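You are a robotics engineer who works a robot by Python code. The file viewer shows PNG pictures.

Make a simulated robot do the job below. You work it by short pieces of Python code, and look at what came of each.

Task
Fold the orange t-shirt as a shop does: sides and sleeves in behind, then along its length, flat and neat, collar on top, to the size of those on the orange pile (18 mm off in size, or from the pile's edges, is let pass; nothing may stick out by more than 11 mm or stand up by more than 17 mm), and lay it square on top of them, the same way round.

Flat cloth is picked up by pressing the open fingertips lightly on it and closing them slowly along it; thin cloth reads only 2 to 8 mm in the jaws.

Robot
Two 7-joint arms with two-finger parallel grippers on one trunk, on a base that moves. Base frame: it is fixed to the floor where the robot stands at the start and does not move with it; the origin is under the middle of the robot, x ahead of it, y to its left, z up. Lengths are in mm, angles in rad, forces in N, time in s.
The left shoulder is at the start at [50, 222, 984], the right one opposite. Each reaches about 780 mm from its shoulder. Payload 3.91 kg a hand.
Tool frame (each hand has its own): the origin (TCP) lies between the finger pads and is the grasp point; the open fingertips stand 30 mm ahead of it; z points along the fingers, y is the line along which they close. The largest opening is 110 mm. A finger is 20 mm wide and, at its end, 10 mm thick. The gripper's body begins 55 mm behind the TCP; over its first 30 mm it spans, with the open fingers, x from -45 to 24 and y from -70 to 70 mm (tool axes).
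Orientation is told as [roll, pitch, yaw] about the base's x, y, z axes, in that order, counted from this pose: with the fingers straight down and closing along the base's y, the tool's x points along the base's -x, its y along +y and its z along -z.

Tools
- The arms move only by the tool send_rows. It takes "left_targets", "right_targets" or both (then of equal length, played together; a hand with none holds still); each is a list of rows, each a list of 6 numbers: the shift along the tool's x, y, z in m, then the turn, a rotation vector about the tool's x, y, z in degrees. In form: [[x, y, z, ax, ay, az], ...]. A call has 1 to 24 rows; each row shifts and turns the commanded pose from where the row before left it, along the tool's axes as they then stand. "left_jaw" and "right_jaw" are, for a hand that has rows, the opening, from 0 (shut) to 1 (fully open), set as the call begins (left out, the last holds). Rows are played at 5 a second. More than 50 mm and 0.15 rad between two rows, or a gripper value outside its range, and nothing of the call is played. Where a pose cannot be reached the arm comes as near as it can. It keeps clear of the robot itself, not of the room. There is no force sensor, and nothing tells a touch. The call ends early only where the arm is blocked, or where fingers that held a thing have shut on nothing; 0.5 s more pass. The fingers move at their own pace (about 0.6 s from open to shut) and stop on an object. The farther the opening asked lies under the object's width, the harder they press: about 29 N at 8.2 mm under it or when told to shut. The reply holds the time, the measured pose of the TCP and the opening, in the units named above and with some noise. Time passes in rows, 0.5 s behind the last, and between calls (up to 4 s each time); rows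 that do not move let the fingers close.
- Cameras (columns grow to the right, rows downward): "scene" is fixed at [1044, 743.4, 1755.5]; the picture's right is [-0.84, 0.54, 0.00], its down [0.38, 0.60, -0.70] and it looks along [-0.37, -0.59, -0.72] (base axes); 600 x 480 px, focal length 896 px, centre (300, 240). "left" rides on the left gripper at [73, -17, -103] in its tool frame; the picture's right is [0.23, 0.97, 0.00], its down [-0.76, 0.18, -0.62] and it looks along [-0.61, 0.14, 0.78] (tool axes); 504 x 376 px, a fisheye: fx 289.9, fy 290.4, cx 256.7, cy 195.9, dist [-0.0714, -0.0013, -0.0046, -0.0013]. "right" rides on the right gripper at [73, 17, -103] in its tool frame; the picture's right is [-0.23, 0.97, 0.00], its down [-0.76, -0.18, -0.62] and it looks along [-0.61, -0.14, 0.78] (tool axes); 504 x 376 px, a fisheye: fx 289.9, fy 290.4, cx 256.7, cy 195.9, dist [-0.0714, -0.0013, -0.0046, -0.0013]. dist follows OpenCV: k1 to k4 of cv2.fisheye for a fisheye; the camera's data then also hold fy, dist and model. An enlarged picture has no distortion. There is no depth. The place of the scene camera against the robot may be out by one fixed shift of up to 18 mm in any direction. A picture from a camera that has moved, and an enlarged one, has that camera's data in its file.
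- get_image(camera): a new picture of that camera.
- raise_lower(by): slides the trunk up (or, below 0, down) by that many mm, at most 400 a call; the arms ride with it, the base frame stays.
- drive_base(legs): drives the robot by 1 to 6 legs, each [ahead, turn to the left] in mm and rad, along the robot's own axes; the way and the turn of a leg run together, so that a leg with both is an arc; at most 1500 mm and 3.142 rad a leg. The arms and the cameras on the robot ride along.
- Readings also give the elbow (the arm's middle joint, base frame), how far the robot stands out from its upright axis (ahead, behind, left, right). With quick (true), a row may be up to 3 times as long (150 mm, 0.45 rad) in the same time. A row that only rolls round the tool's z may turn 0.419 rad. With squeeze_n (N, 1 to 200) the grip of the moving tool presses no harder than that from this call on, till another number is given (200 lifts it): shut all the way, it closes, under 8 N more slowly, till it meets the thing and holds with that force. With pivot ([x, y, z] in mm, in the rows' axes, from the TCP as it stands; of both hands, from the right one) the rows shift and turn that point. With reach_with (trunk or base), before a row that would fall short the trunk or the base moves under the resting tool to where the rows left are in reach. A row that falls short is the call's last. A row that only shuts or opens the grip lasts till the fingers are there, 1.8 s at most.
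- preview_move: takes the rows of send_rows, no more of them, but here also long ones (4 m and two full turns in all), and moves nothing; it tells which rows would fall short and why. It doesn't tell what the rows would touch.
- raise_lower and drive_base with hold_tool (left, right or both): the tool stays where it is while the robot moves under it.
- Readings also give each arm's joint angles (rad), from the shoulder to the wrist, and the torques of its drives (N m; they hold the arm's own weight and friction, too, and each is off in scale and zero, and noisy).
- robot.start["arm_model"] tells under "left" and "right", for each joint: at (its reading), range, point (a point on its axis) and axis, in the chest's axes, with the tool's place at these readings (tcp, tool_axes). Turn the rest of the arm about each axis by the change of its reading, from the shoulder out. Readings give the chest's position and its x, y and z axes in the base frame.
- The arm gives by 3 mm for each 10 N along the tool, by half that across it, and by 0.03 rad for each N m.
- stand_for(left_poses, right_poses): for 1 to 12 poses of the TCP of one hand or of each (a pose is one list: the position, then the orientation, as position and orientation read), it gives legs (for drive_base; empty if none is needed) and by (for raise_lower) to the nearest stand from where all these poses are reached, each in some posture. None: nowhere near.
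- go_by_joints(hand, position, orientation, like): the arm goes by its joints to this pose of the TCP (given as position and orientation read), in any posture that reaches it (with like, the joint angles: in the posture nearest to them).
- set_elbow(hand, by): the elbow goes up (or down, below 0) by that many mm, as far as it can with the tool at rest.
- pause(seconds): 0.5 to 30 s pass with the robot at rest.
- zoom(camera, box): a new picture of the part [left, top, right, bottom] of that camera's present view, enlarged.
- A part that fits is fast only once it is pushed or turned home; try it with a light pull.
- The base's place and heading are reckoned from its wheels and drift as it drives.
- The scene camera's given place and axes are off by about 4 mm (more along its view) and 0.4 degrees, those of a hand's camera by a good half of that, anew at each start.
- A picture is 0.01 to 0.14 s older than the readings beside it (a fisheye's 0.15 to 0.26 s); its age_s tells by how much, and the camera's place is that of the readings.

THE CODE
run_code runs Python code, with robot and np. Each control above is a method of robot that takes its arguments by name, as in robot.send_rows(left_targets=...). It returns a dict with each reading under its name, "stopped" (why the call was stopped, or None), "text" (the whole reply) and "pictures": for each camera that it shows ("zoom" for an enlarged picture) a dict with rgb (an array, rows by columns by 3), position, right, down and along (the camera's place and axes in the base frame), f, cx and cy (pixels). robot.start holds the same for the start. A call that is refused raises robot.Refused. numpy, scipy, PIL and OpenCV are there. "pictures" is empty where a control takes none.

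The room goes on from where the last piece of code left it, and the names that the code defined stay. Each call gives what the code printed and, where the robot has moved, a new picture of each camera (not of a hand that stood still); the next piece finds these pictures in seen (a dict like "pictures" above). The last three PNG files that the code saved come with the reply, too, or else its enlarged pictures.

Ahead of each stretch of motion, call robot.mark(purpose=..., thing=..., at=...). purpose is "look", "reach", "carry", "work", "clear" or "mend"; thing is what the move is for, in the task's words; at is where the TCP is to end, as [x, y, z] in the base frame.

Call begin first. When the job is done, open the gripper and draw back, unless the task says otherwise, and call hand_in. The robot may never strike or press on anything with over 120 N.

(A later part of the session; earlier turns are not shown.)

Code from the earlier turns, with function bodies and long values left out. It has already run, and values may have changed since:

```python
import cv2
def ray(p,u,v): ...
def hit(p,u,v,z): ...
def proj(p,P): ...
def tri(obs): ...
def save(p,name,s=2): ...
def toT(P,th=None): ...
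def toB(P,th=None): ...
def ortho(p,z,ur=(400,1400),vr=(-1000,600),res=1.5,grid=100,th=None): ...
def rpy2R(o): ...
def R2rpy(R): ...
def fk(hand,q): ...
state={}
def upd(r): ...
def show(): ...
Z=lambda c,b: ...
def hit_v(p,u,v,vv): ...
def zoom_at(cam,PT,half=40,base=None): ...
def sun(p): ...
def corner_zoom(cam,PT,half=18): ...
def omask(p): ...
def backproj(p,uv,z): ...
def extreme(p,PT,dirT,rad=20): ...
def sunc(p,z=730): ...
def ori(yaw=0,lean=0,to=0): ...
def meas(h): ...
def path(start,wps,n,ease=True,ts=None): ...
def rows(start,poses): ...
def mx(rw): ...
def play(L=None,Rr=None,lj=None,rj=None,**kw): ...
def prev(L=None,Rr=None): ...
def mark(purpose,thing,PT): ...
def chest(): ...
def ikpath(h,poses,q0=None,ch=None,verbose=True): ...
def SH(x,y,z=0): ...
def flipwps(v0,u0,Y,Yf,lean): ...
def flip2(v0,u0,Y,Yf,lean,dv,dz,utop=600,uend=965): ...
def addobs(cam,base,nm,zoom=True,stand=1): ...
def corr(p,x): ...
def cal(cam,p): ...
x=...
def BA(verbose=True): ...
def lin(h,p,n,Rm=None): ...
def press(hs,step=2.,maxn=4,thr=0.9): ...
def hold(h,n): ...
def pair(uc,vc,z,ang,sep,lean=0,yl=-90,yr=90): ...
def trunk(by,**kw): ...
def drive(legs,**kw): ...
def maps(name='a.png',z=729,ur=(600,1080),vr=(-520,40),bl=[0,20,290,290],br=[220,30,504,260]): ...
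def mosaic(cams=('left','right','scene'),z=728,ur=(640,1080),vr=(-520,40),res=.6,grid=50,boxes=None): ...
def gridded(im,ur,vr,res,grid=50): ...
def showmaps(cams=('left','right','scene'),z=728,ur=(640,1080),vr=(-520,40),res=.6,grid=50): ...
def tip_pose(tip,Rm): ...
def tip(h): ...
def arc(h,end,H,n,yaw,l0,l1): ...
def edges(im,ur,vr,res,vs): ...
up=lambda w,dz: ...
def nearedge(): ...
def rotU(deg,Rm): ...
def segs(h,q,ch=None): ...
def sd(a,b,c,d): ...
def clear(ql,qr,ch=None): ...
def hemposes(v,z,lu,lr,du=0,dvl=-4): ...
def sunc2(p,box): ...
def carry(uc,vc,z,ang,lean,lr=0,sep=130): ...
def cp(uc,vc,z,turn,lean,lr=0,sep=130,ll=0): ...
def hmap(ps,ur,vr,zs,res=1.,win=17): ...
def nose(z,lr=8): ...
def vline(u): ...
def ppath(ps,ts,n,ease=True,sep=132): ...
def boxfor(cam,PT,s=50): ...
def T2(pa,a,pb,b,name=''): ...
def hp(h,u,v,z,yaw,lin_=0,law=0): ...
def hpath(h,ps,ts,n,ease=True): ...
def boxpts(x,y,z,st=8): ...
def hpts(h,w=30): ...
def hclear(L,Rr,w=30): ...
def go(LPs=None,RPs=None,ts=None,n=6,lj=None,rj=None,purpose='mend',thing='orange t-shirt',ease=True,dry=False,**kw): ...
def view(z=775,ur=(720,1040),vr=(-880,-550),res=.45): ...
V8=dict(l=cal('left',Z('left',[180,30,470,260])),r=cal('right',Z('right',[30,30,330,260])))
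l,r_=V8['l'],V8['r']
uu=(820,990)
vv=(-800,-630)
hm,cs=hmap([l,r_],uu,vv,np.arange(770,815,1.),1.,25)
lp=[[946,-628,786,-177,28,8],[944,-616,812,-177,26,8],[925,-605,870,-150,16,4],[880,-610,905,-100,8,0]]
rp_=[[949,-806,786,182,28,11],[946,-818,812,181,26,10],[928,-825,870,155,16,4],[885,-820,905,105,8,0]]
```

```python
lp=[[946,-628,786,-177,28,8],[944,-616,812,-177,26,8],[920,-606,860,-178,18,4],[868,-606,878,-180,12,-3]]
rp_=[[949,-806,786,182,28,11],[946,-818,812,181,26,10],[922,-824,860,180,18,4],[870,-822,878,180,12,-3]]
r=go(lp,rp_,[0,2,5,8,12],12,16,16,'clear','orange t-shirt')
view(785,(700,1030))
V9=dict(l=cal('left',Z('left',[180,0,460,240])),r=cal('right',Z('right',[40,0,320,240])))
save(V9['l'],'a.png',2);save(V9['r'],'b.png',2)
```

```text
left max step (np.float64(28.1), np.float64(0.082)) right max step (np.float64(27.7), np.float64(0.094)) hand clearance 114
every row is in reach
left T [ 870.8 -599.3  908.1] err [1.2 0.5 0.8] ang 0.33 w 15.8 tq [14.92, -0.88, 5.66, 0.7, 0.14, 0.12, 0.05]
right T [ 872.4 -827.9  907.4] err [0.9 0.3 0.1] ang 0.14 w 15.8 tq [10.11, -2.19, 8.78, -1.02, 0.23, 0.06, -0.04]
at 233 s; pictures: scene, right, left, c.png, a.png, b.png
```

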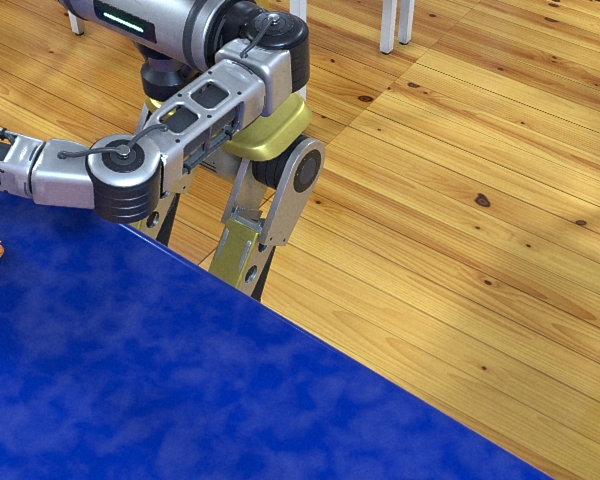

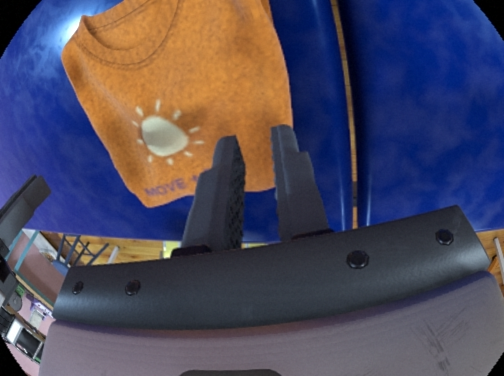

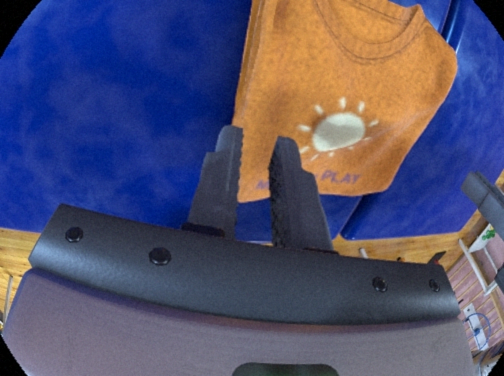

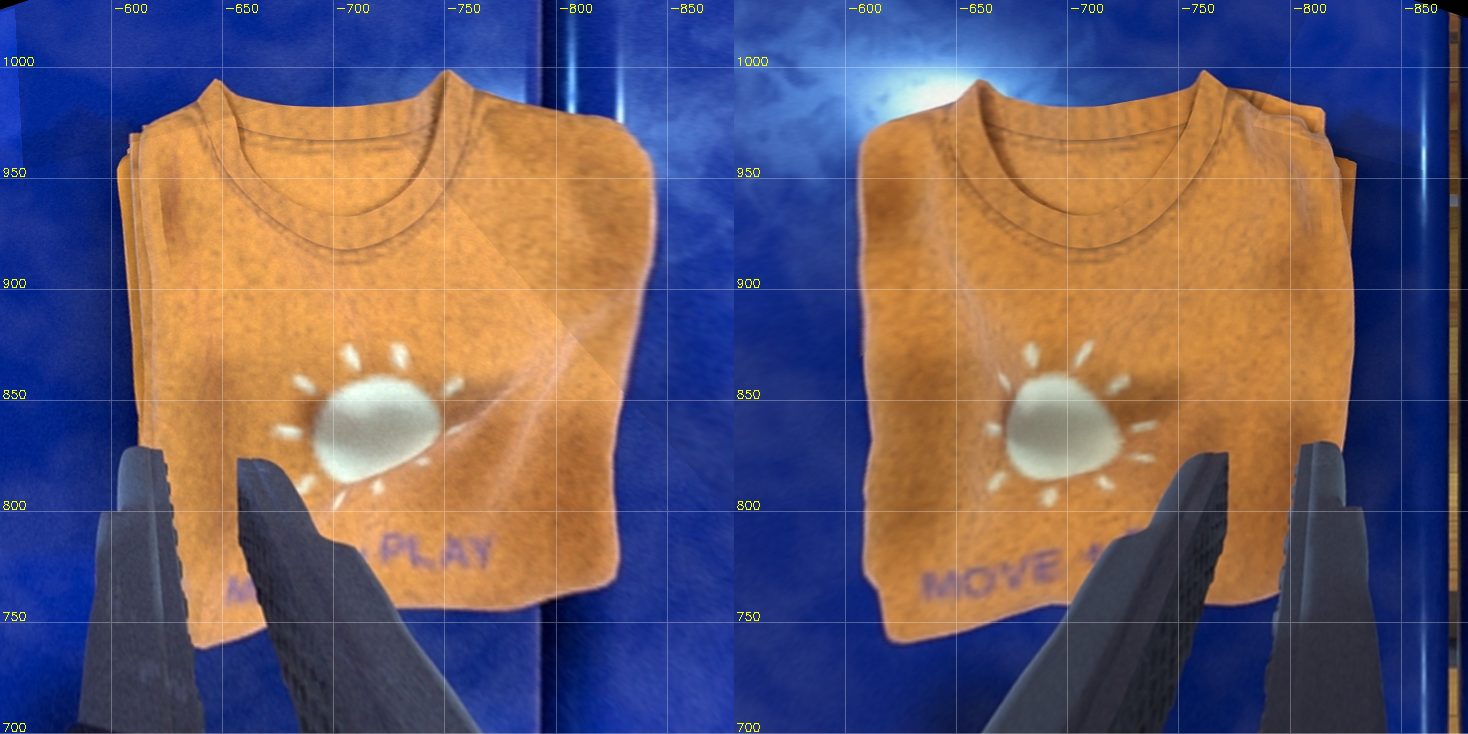

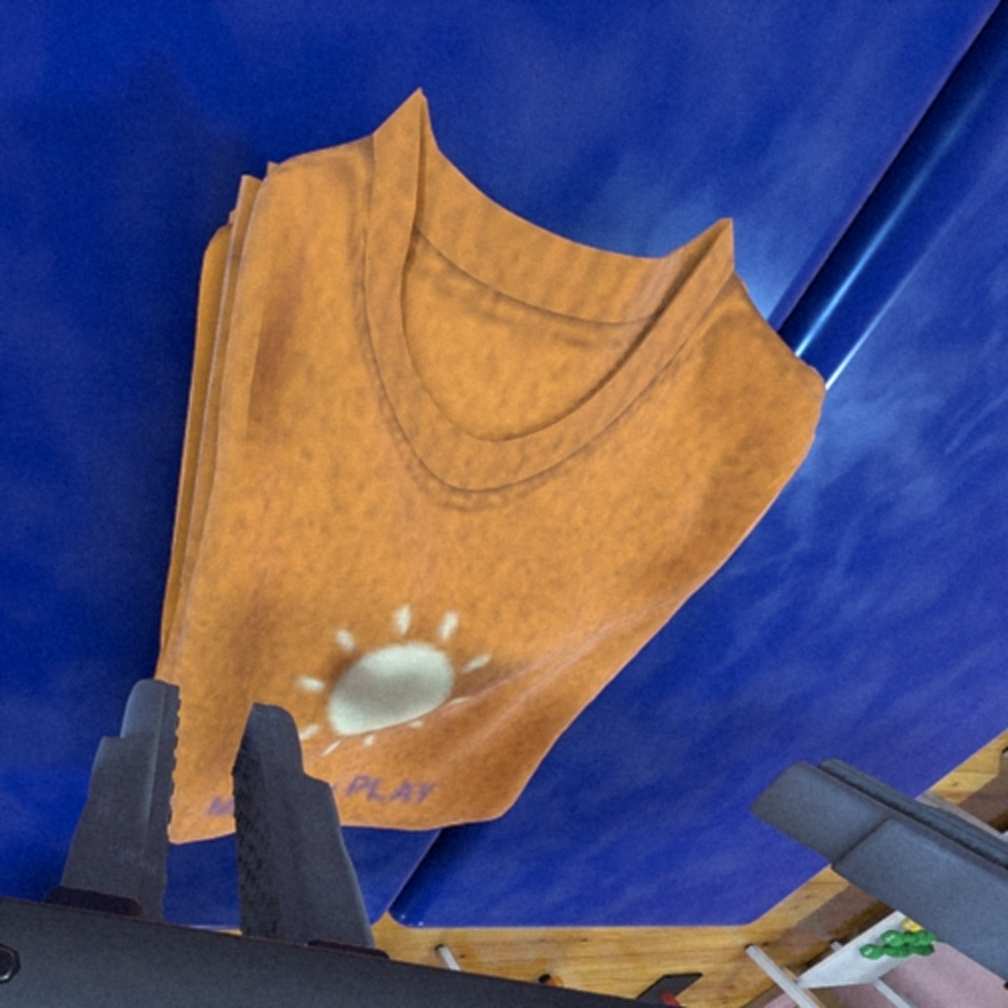

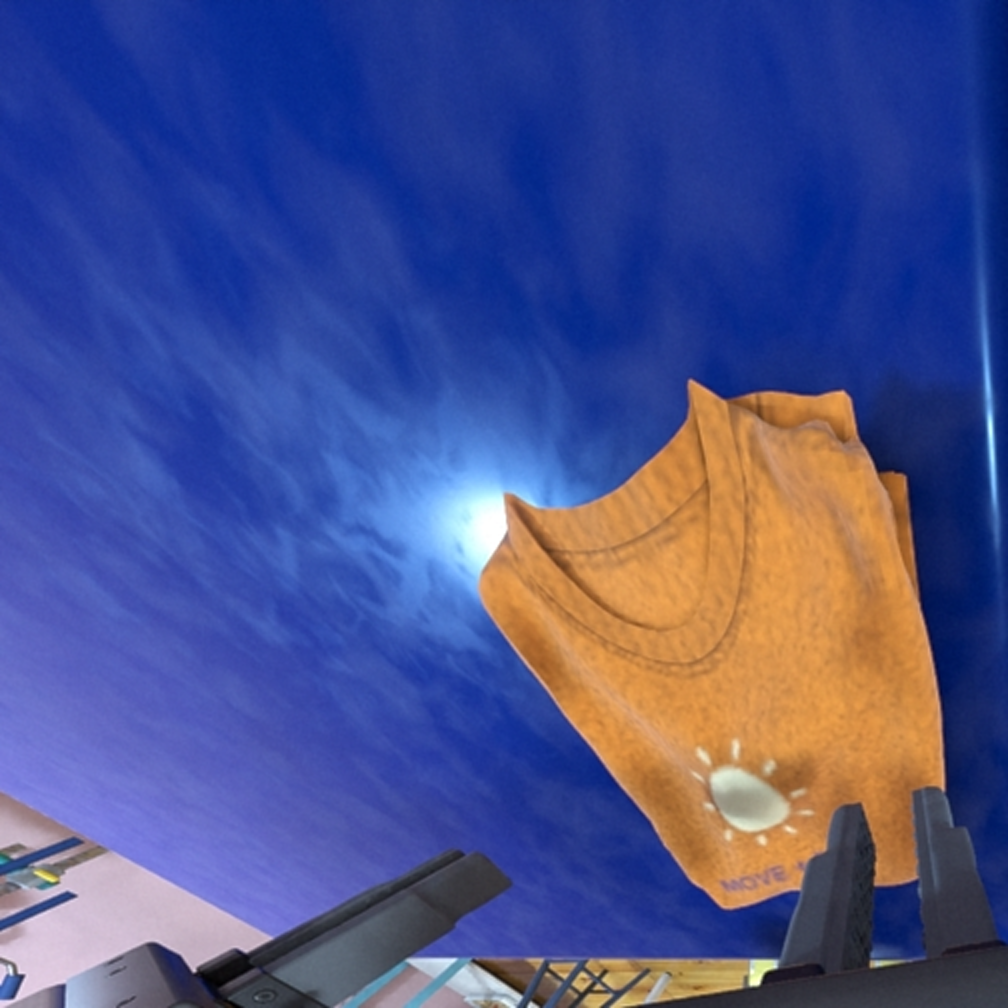

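```python
def heights(ps,uu=(730,1005),vv=(-835,-600),zs=np.arange(768,815,1.),win=21,thr=.4,name='c.png',step=15):
    hm,cs=hmap(ps,uu,vv,zs,1.,win)
    vs=list(range(-620,-825,-step));print('   ',vs)
    for u in range(uu[1]-15,uu[0],-step):
        i=int(uu[1]-u);print(u,' '.join('%5d'%(int(hm[i,int(vv[1]-v)]) if cs[i,int(vv[1]-v)]>thr else 0) for v in vs))
    col=cv2.applyColorMap(np.clip((hm-768)/42*255,0,255).astype(np.uint8),cv2.COLORMAP_JET)[...,::-1].copy();col[cs<thr]=0
    save(gridded(cv2.resize(col,None,fx=3,fy=3,interpolation=0),uu,vv,1/3,50),name,1);return hm,cs
pl=cal('left',Z('left',[225,0,460,215]));pr=cal('right',Z('right',[55,0,300,215]))
hm,cs=heights([pl,pr])
l,r_=V9['l'],V9['r']
for nm,p,q in [('r1',(403,620),(736,749)),('r2',(449,624),(769,767)),('r3',(478,662),(797,793)),('r4',(345,639),(702,756)),('r5',(311,684),(697,777)),('r6',(458,703),(803,812)),('r7',(415,724),(790,829)),('r8',(369,740),(762,839)),('r9',(331,748),(728,833))]: T2(l,p,r_,q,nm)
```

```text
[-620, -635, -650, -665, -680, -695, -710, -725, -740, -755, -770, -785, -800, -815]
990     0     0     0   771   776   772   782   785   778   779   779     0   773     0
975     0     0     0   780   777   780   782   784   780   780   780     0   772     0
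960   785   785   768   779   777   779   781   782   782   781   781   781   804   799
945   791   787   785   768   780   780   780   783   784   783   782     0   813   799
930     0   787   789   786   784   783   783   783   784   784     0     0   792   799
915   793   789   791   794     0   784   784   784   784   786     0     0   799   798
900   785     0   790   786   795   792   785   785     0     0     0     0   799   794
885   785     0   789     0     0   800   813   799   792     0   801   799     0   791
870   785   795   789     0   795   801   801     0   805   804     0     0   792   790
855   786     0   789     0     0   799   804   804   804   798   808     0     0   787
840   786   810     0   792   796   798   798     0   801     0     0     0     0   787
825   796   797   811     0   798   797   795   795     0     0     0     0   800   800
810   798   798   811     0     0     0     0     0   768     0     0     0   802   785
795   799   799   812     0   783     0   794   783     0     0     0     0   805   805
780     0     0     0     0     0     0   814     0     0     0     0   794     0   804
765   797   797   796     0     0     0     0     0     0     0   781   792   793     0
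750   796   796   798   794     0     0     0     0     0   812   791   790     0     0
735     0   793   793   789     0     0     0     0     0   773   775   783   783   787
r1 [ 870.2 -707.9  785.7] [array([ 0.3, -1.1]), array([0.2, 0.8])]
r2 [ 866.  -727.9  790.5] [array([-1.9,  7.9]), array([-1.6, -5.5])]
r3 [ 854.3 -744.4  799.8] [array([-2. ,  9.5]), array([-1.8, -7. ])]
r4 [ 865.3 -683.7  788.5] [array([ 1.9, -7.7]), array([1.4, 5.1])]
r5 [ 850.7 -673.7  793. ] [array([  2.8, -12.3]), array([1.7, 8. ])]
r6 [ 839.  -743.5  801.5] [array([-1. ,  5.3]), array([-0.8, -3.9])]
r7 [ 826.6 -729.   800.2] [array([-0.6,  4.2]), array([-0.5, -3. ])]
r8 [ 820.4 -707.6  802.8] [array([-0.2,  1.6]), array([-0.2, -1.1])]
r9 [ 823.6 -686.8  806.9] [array([ 0.7, -4.8]), array([0.5, 3.2])]
at 233 s; pictures: c.png
```

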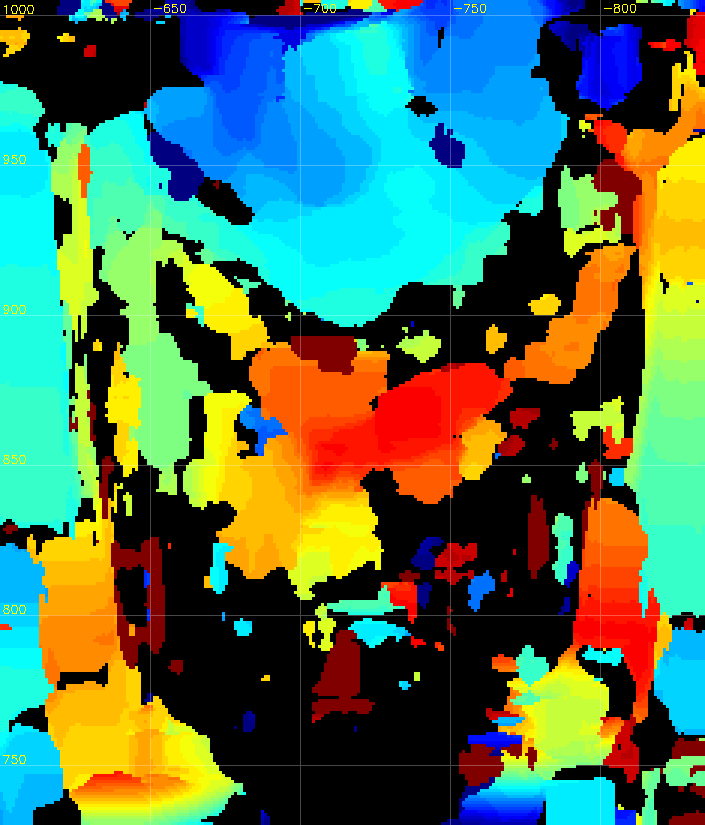

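```python
g=dict(globals());out=[]
for k,v in g.items():
    if isinstance(v,dict) and 'rgb' in v: out.append(k)
    elif isinstance(v,dict) and any(isinstance(x,dict) and 'rgb' in x for x in v.values()): out.append(k+'{}')
    elif isinstance(v,(list,tuple)) and len(v) and isinstance(v[0],dict) and 'rgb' in v[0]: out.append(k+'[]')
    elif isinstance(v,np.ndarray) and v.ndim==3 and v.dtype==np.uint8: out.append(k+str(v.shape))
print(out)
import os;print([(f,os.path.getmtime(f)) for f in os.listdir('.') if f.endswith('png')])
p=cal('scene',robot.start['pictures']['scene'])
save(ortho(p,726,(540,1200),(-600,200),.9,50),'a.png',1)
```

```text
['seen{}', 'c', 'S', 'R', 'z2', 'zl', 'zr', 'd', 'zp', 'a', 'b', 'zl1', 'zr1', 'zr2', 'zl2', 'bl', 'pl', 'pr', 'sel', 'im(700, 1480, 3)', 'l', 'P6{}', 'pileL', 'pileR', 'pileL2', 'pileR2', 'pkL', 'pkR', 'pk2L', 'pk2R', 'zs2', 'zl0', 'zr0', 'zl2_', 'zr2_', 'V1{}', 'r_', 'V2{}', 'V3{}', 'V4{}', 'V5{}', 'V6{}', 'V7{}', 'V8{}', 'V9{}']
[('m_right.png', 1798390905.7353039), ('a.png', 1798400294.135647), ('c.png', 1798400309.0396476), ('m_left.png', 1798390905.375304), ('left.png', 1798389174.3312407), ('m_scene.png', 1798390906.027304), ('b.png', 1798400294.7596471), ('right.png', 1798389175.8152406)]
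at 233 s; pictures: a.png
```

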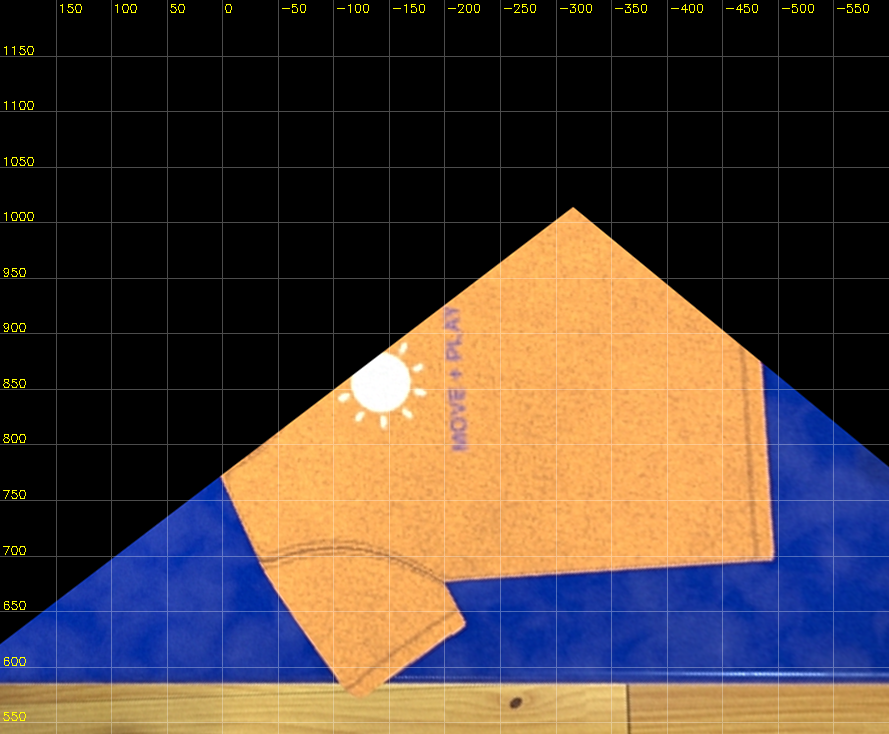

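```python
names=['S','R','z2','zl','zr','zp','zl1','zr1','zr2','zl2','bl','sel','pkL','pkR','pk2L','pk2R','zs2','zl0','zr0','zl2_','zr2_']
ims=[]
for k in names:
    v=globals()[k]
    if isinstance(v,dict) and 'rgb' in v: x=v['rgb']
    else: continue
    x=cv2.resize(x,(280,280)).copy();cv2.putText(x,k,(4,18),0,.6,(255,255,255),2);ims.append(x)
from PIL import Image
for f in ['m_left.png','m_right.png','m_scene.png','left.png']:
    x=cv2.resize(np.array(Image.open(f).convert('RGB')),(280,280)).copy();cv2.putText(x,f,(4,18),0,.6,(255,255,255),2);ims.append(x)
while len(ims)%5: ims.append(np.zeros((280,280,3),np.uint8))
save(np.vstack([np.hstack(ims[i:i+5]) for i in range(0,len(ims),5)]),'a.png',1)
```

```text
at 233 s; pictures: a.png
```

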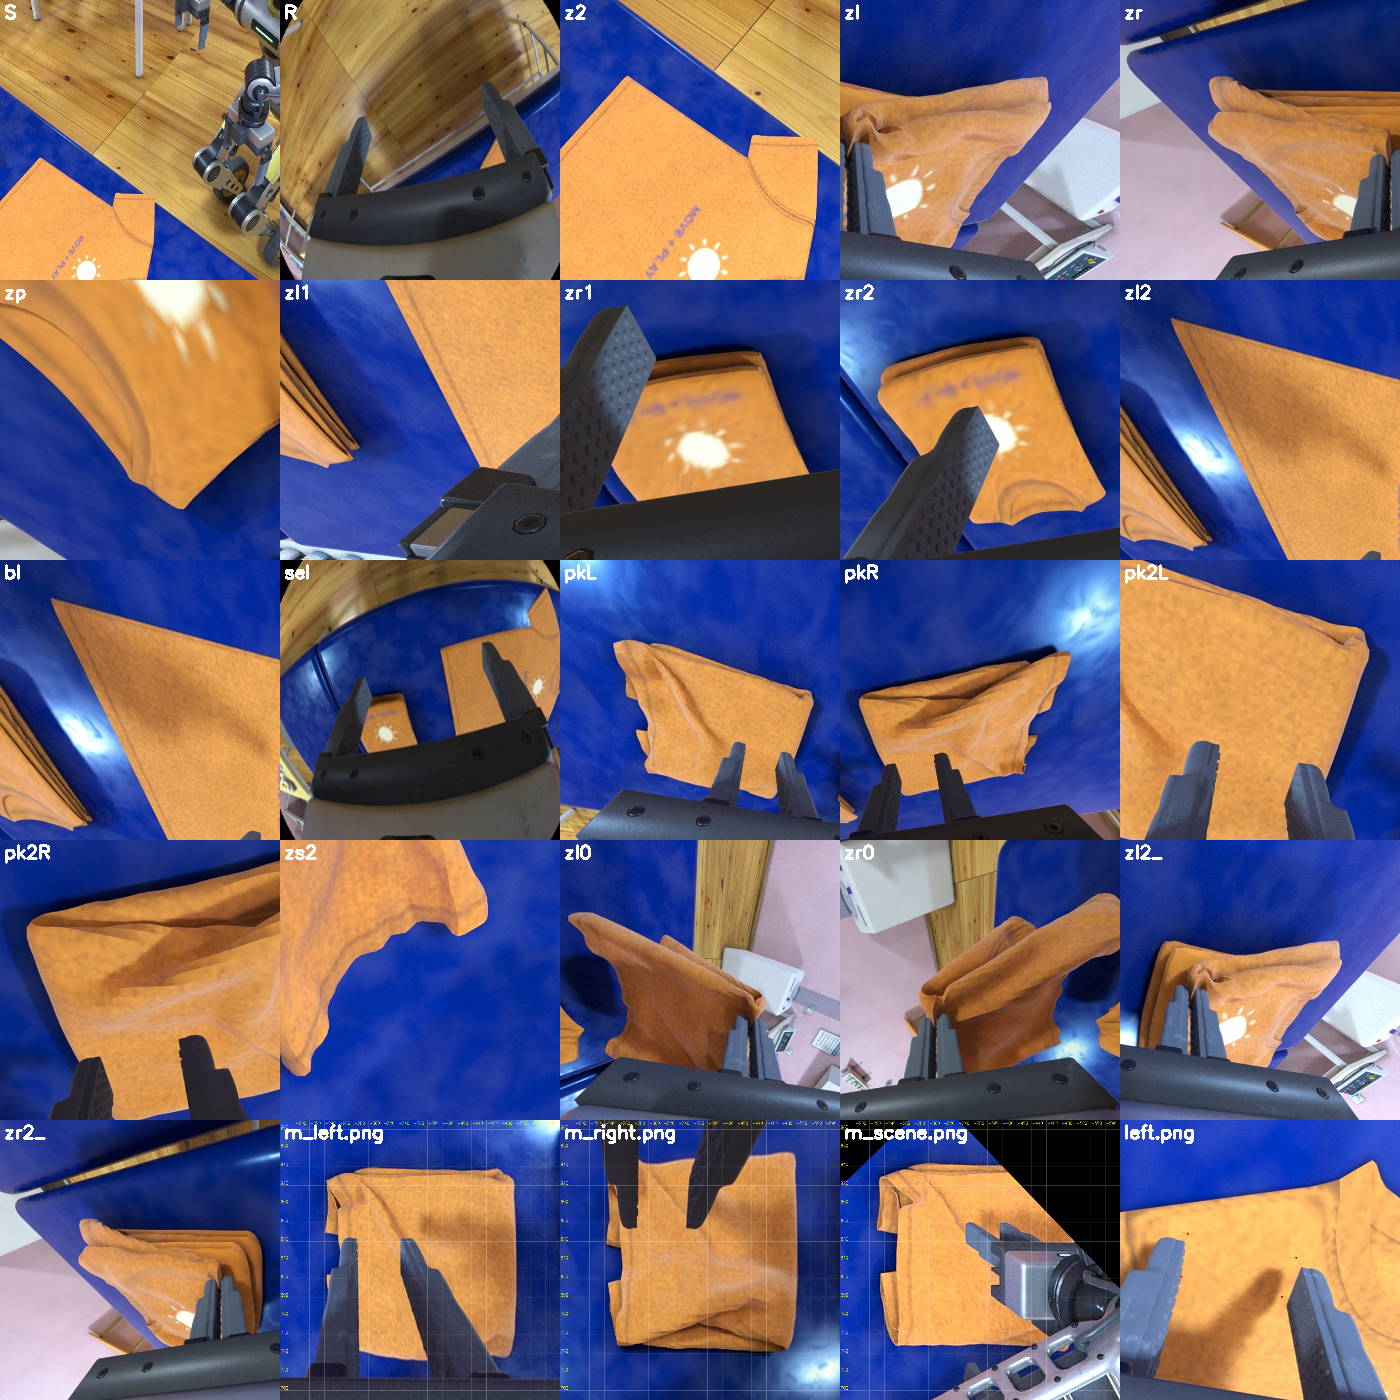

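```python
r=go(None,[[925,-812,840,180,9,0],[944,-808,810,180,7,2],[945,-807,783,180,6,2]],[0,4,7,10],10,None,42,'mend','orange t-shirt: pinch the right shoulder to free the sleeve')
a=cal('right',Z('right',[130,40,370,240]));b=cal('left',Z('left',[360,0,500,140]));save(np.hstack([a['rgb'],b['rgb']]),'a.png',1.45)
```

```text
right max step (np.float64(18.2), np.float64(0.025)) hand clearance 103
every row is in reach
right T [ 943.9 -809.7  812.2] err [-0.1  0.4 -0.6] ang 0.26 w 41.6 tq [12.3, -0.5, 7.92, -0.92, -0.01, 0.16, 0.01]
at 235 s; pictures: scene, right, a.png
```

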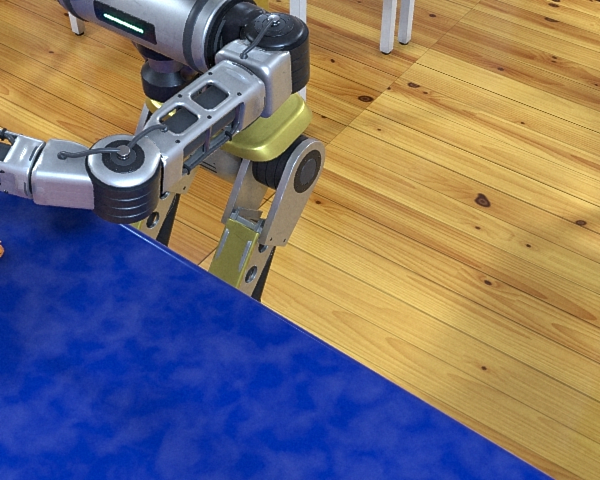

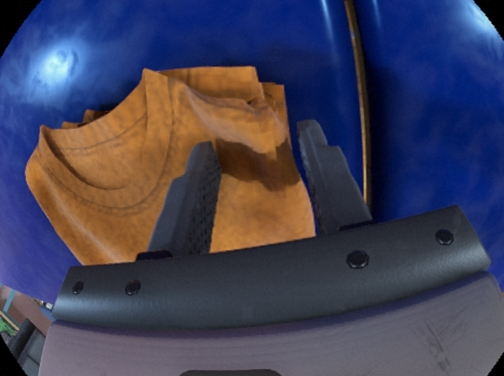

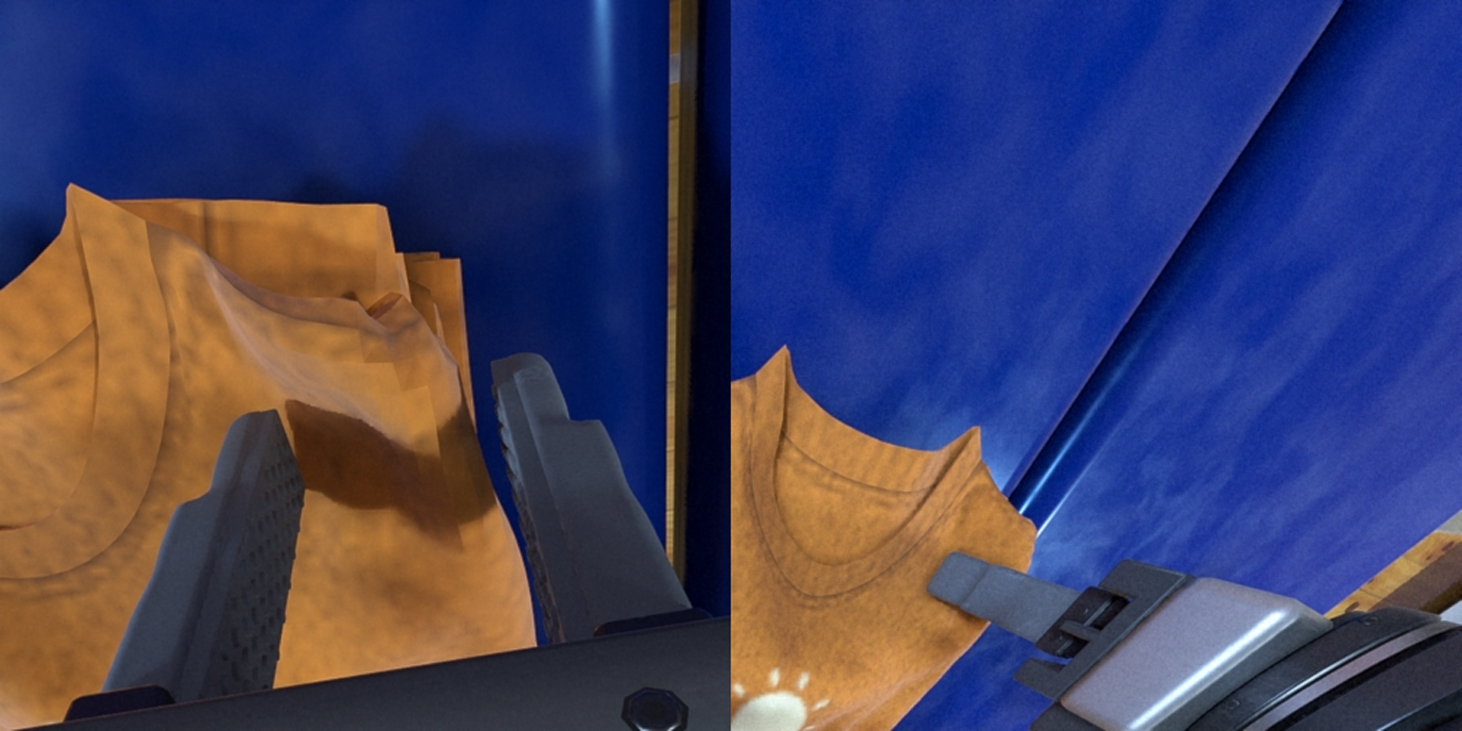

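```python
r=go(None,[[945,-807,780.5,180,6,2]],None,7,None,0,'mend','orange t-shirt: pinch the right shoulder to free the sleeve',squeeze_n=7)
if state['right_width']>2:
    r=go(None,[[943,-804,805,180,6,-3],[934,-797,838,180,6,-12],[919,-788,868,180,6,-22]],[0,3,6,10],10,None,0,'mend','orange t-shirt: lift the right shoulder to free the sleeve',squeeze_n=16)
a=cal('right',Z('right',[100,0,340,220]));b=cal('left',Z('left',[300,0,500,180]));save(a,'a.png',2);save(b,'b.png',2)
print(toT(np.array(a['position'])))
```

```text
right max step (np.float64(0.5), np.float64(0.0)) hand clearance 109
every row is in reach
right T [ 944.4 -810.1  810.5] err [0.4 0.  0.2] ang 0.26 w 5.6 tq [12.24, -0.29, 7.74, -0.77, 0.03, 0.08, 0.01]
right max step (np.float64(15.8), np.float64(0.074)) hand clearance 72
every row is in reach
right T [ 930.3 -790.3  895.9] err [0.2 0.8 0.2] ang 0.34 w 5.0 tq [13.9, -0.24, 5.99, -0.99, 0.37, -0.56, -0.03]
[1029.33421704 -816.78921327  958.53724766]
at 242 s; pictures: scene, right, a.png, b.png
```

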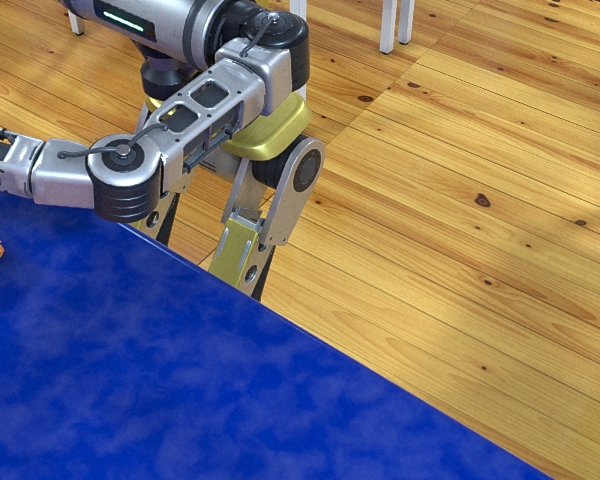

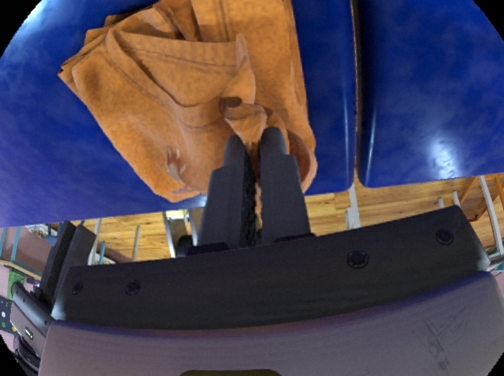

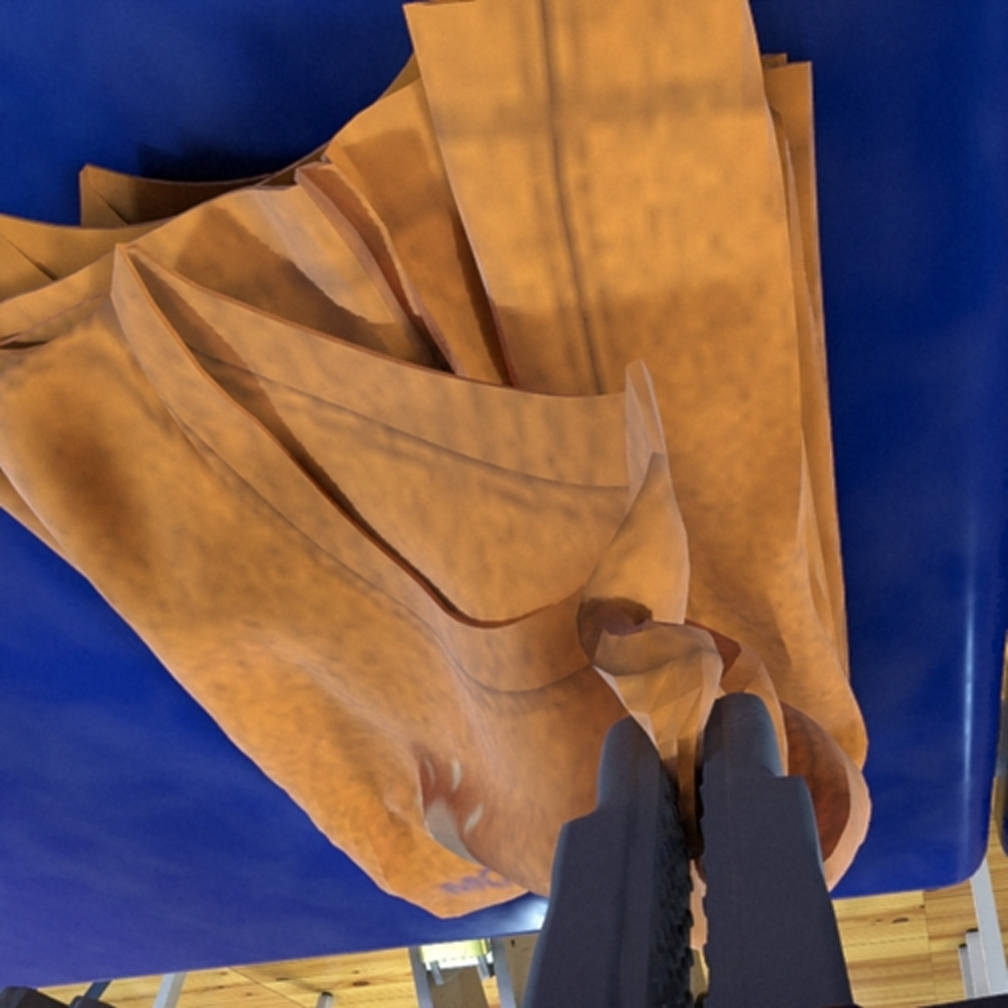

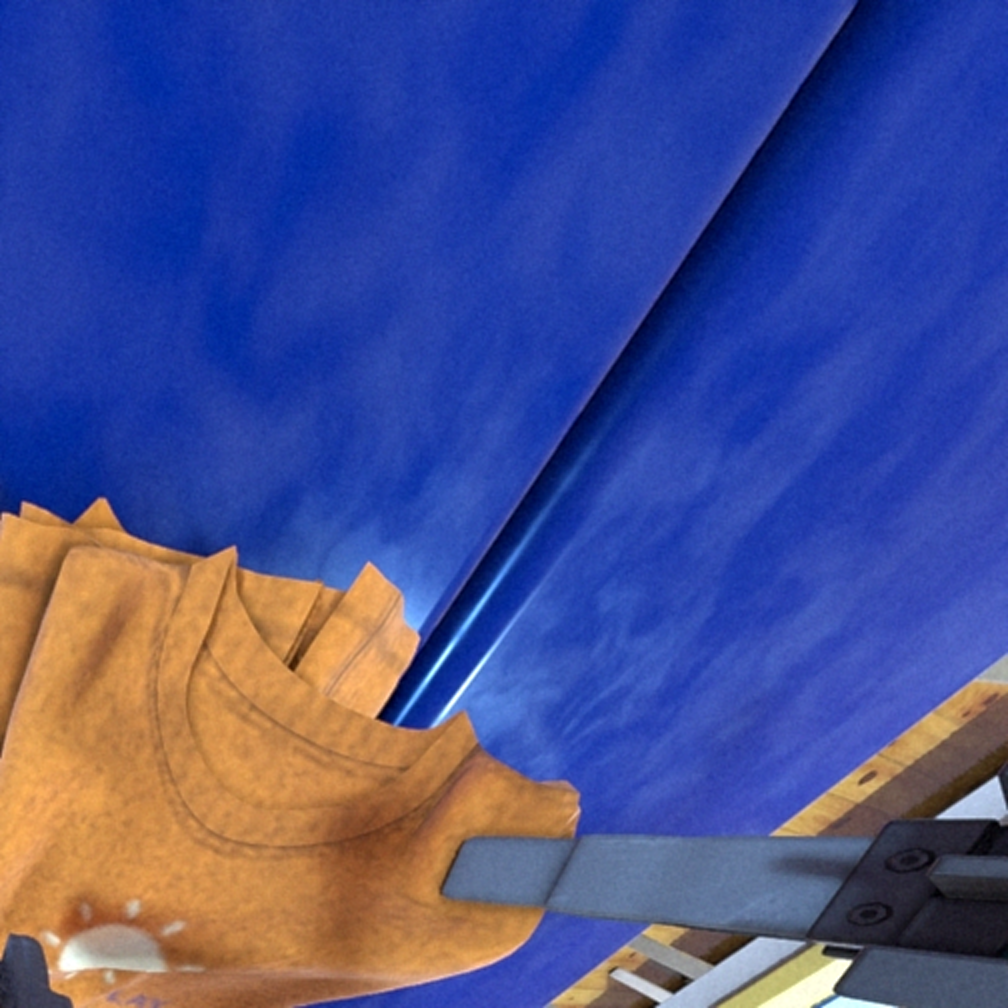

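```python
a2=cal('right',Z('right',[225,85,335,205]));b2=cal('right',Z('right',[130,120,240,220]));save(a2,'a.png',2);save(b2,'b.png',2)
pl=cal('left',Z('left',[215,0,480,215]));save(pl,'c.png',2)
print(backproj(a,np.array([(868,760),(850,690),(820,700),(700,620),(640,400)])/2,773).round(0).tolist())
```

```text
[[785.0, -815.0, 773.0], [823.0, -812.0, 773.0], [820.0, -803.0, 773.0], [862.0, -773.0, 773.0], [927.0, -776.0, 773.0]]
at 242 s; pictures: a.png, b.png, c.png
```

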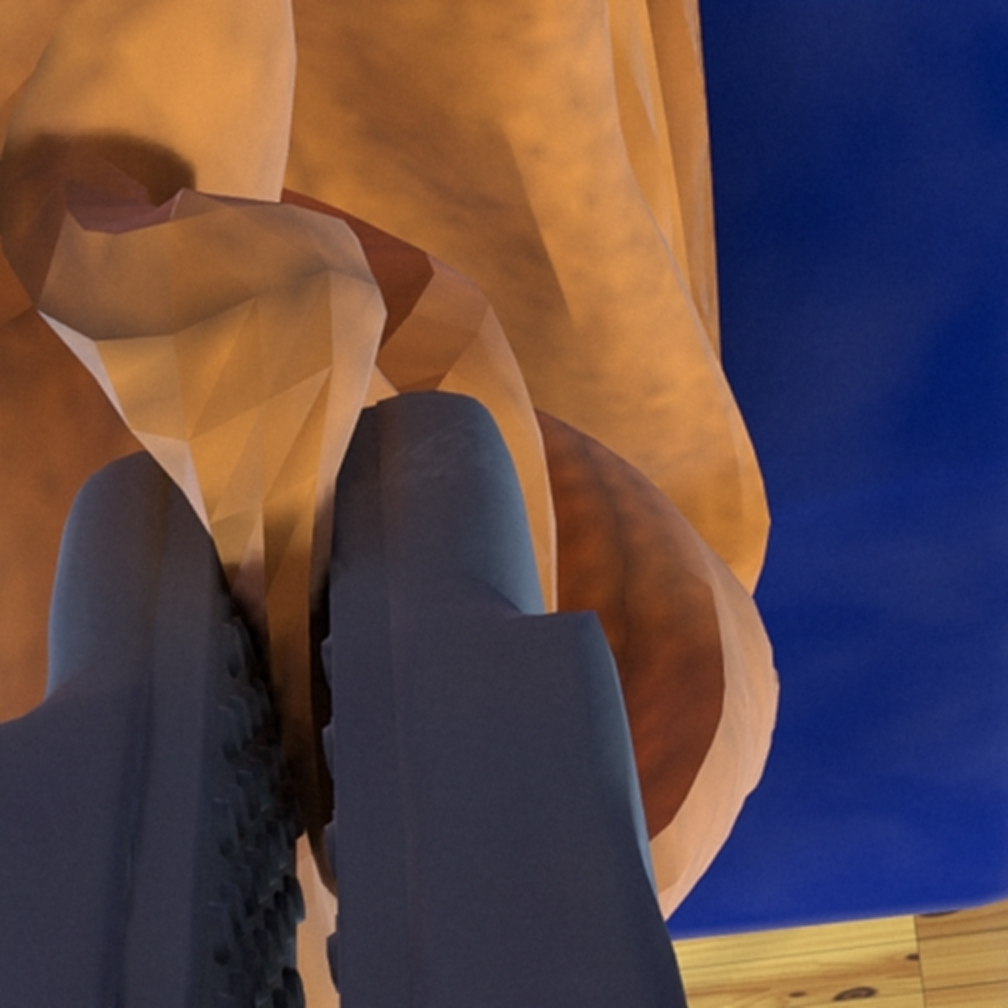

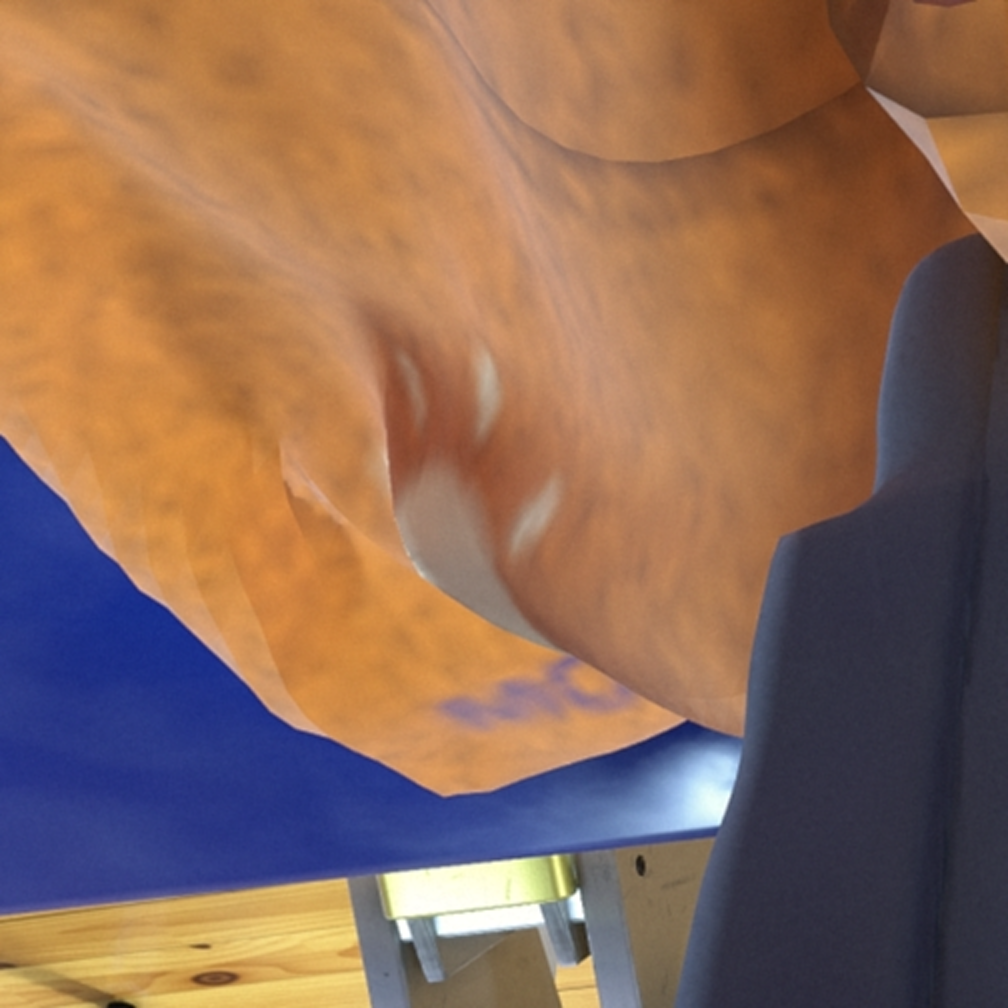

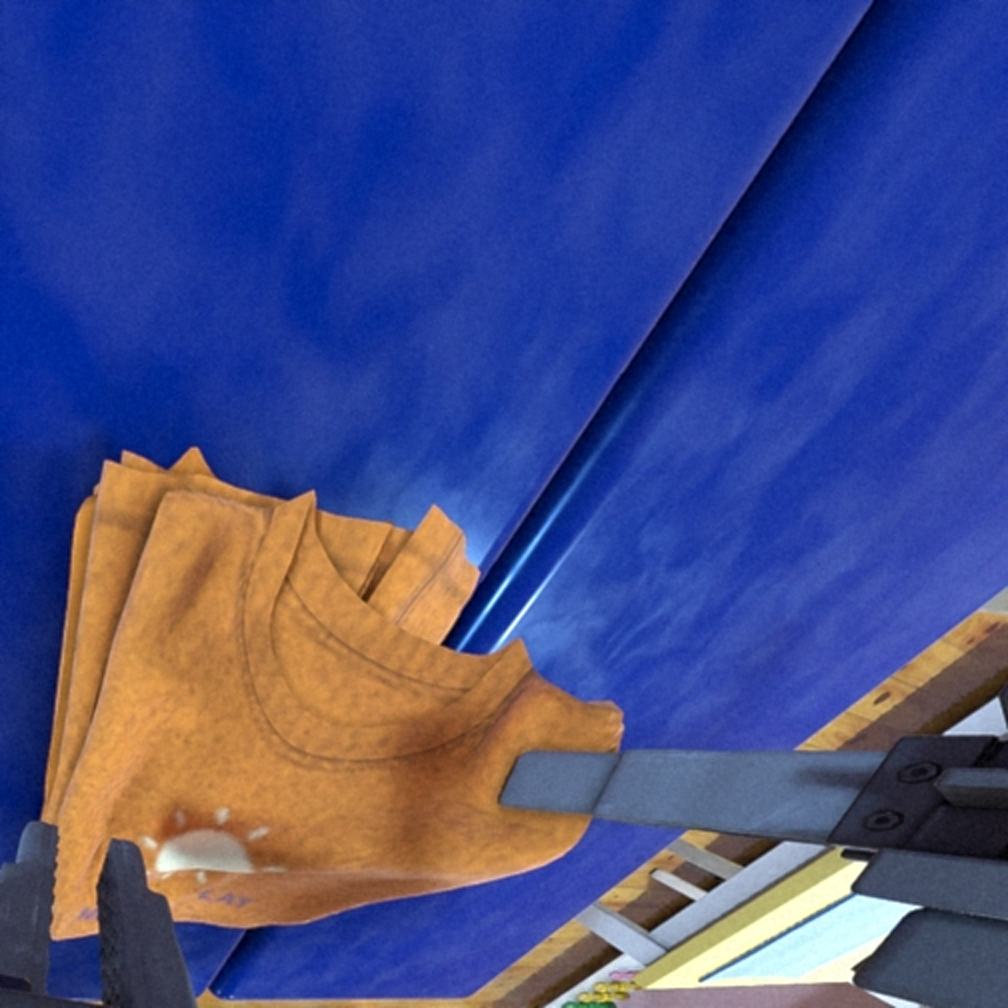

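```python
lp=[[890,-615,868,-179,11,0],[920,-630,845,-177,9,4],[935,-638,822,-177,8,6]]
rp_=[[937,-799,838,180,10,-10],[947,-807,805,181,18,2],[950,-809,783,182,24,8]]
r=go(lp,rp_,[0,4,7,11],11,40,0,'mend','orange t-shirt: lay the right shoulder down')
view(785,(700,1030))
pl=cal('left',Z('left',[180,20,470,250]));pr=cal('right',Z('right',[30,30,330,260]));save(pl,'a.png',2);save(pr,'b.png',2)
```

```text
left max step (np.float64(20.1), np.float64(0.042)) right max step (np.float64(17.7), np.float64(0.129)) hand clearance 73
every row is in reach
left T [ 934.3 -633.6  852.1] err [2.4 0.2 0.6] ang 0.38 w 39.9 tq [15.4, -0.71, 4.52, 1.03, 0.03, 0.15, 0.06]
right T [ 947.  -820.8  810.7] err [0.8 0.4 0.6] ang 0.21 w 5.0 tq [11.64, 0.13, 8.16, -0.57, 0.38, 0.25, -0.05]
at 245 s; pictures: scene, right, left, c.png, a.png, b.png
```

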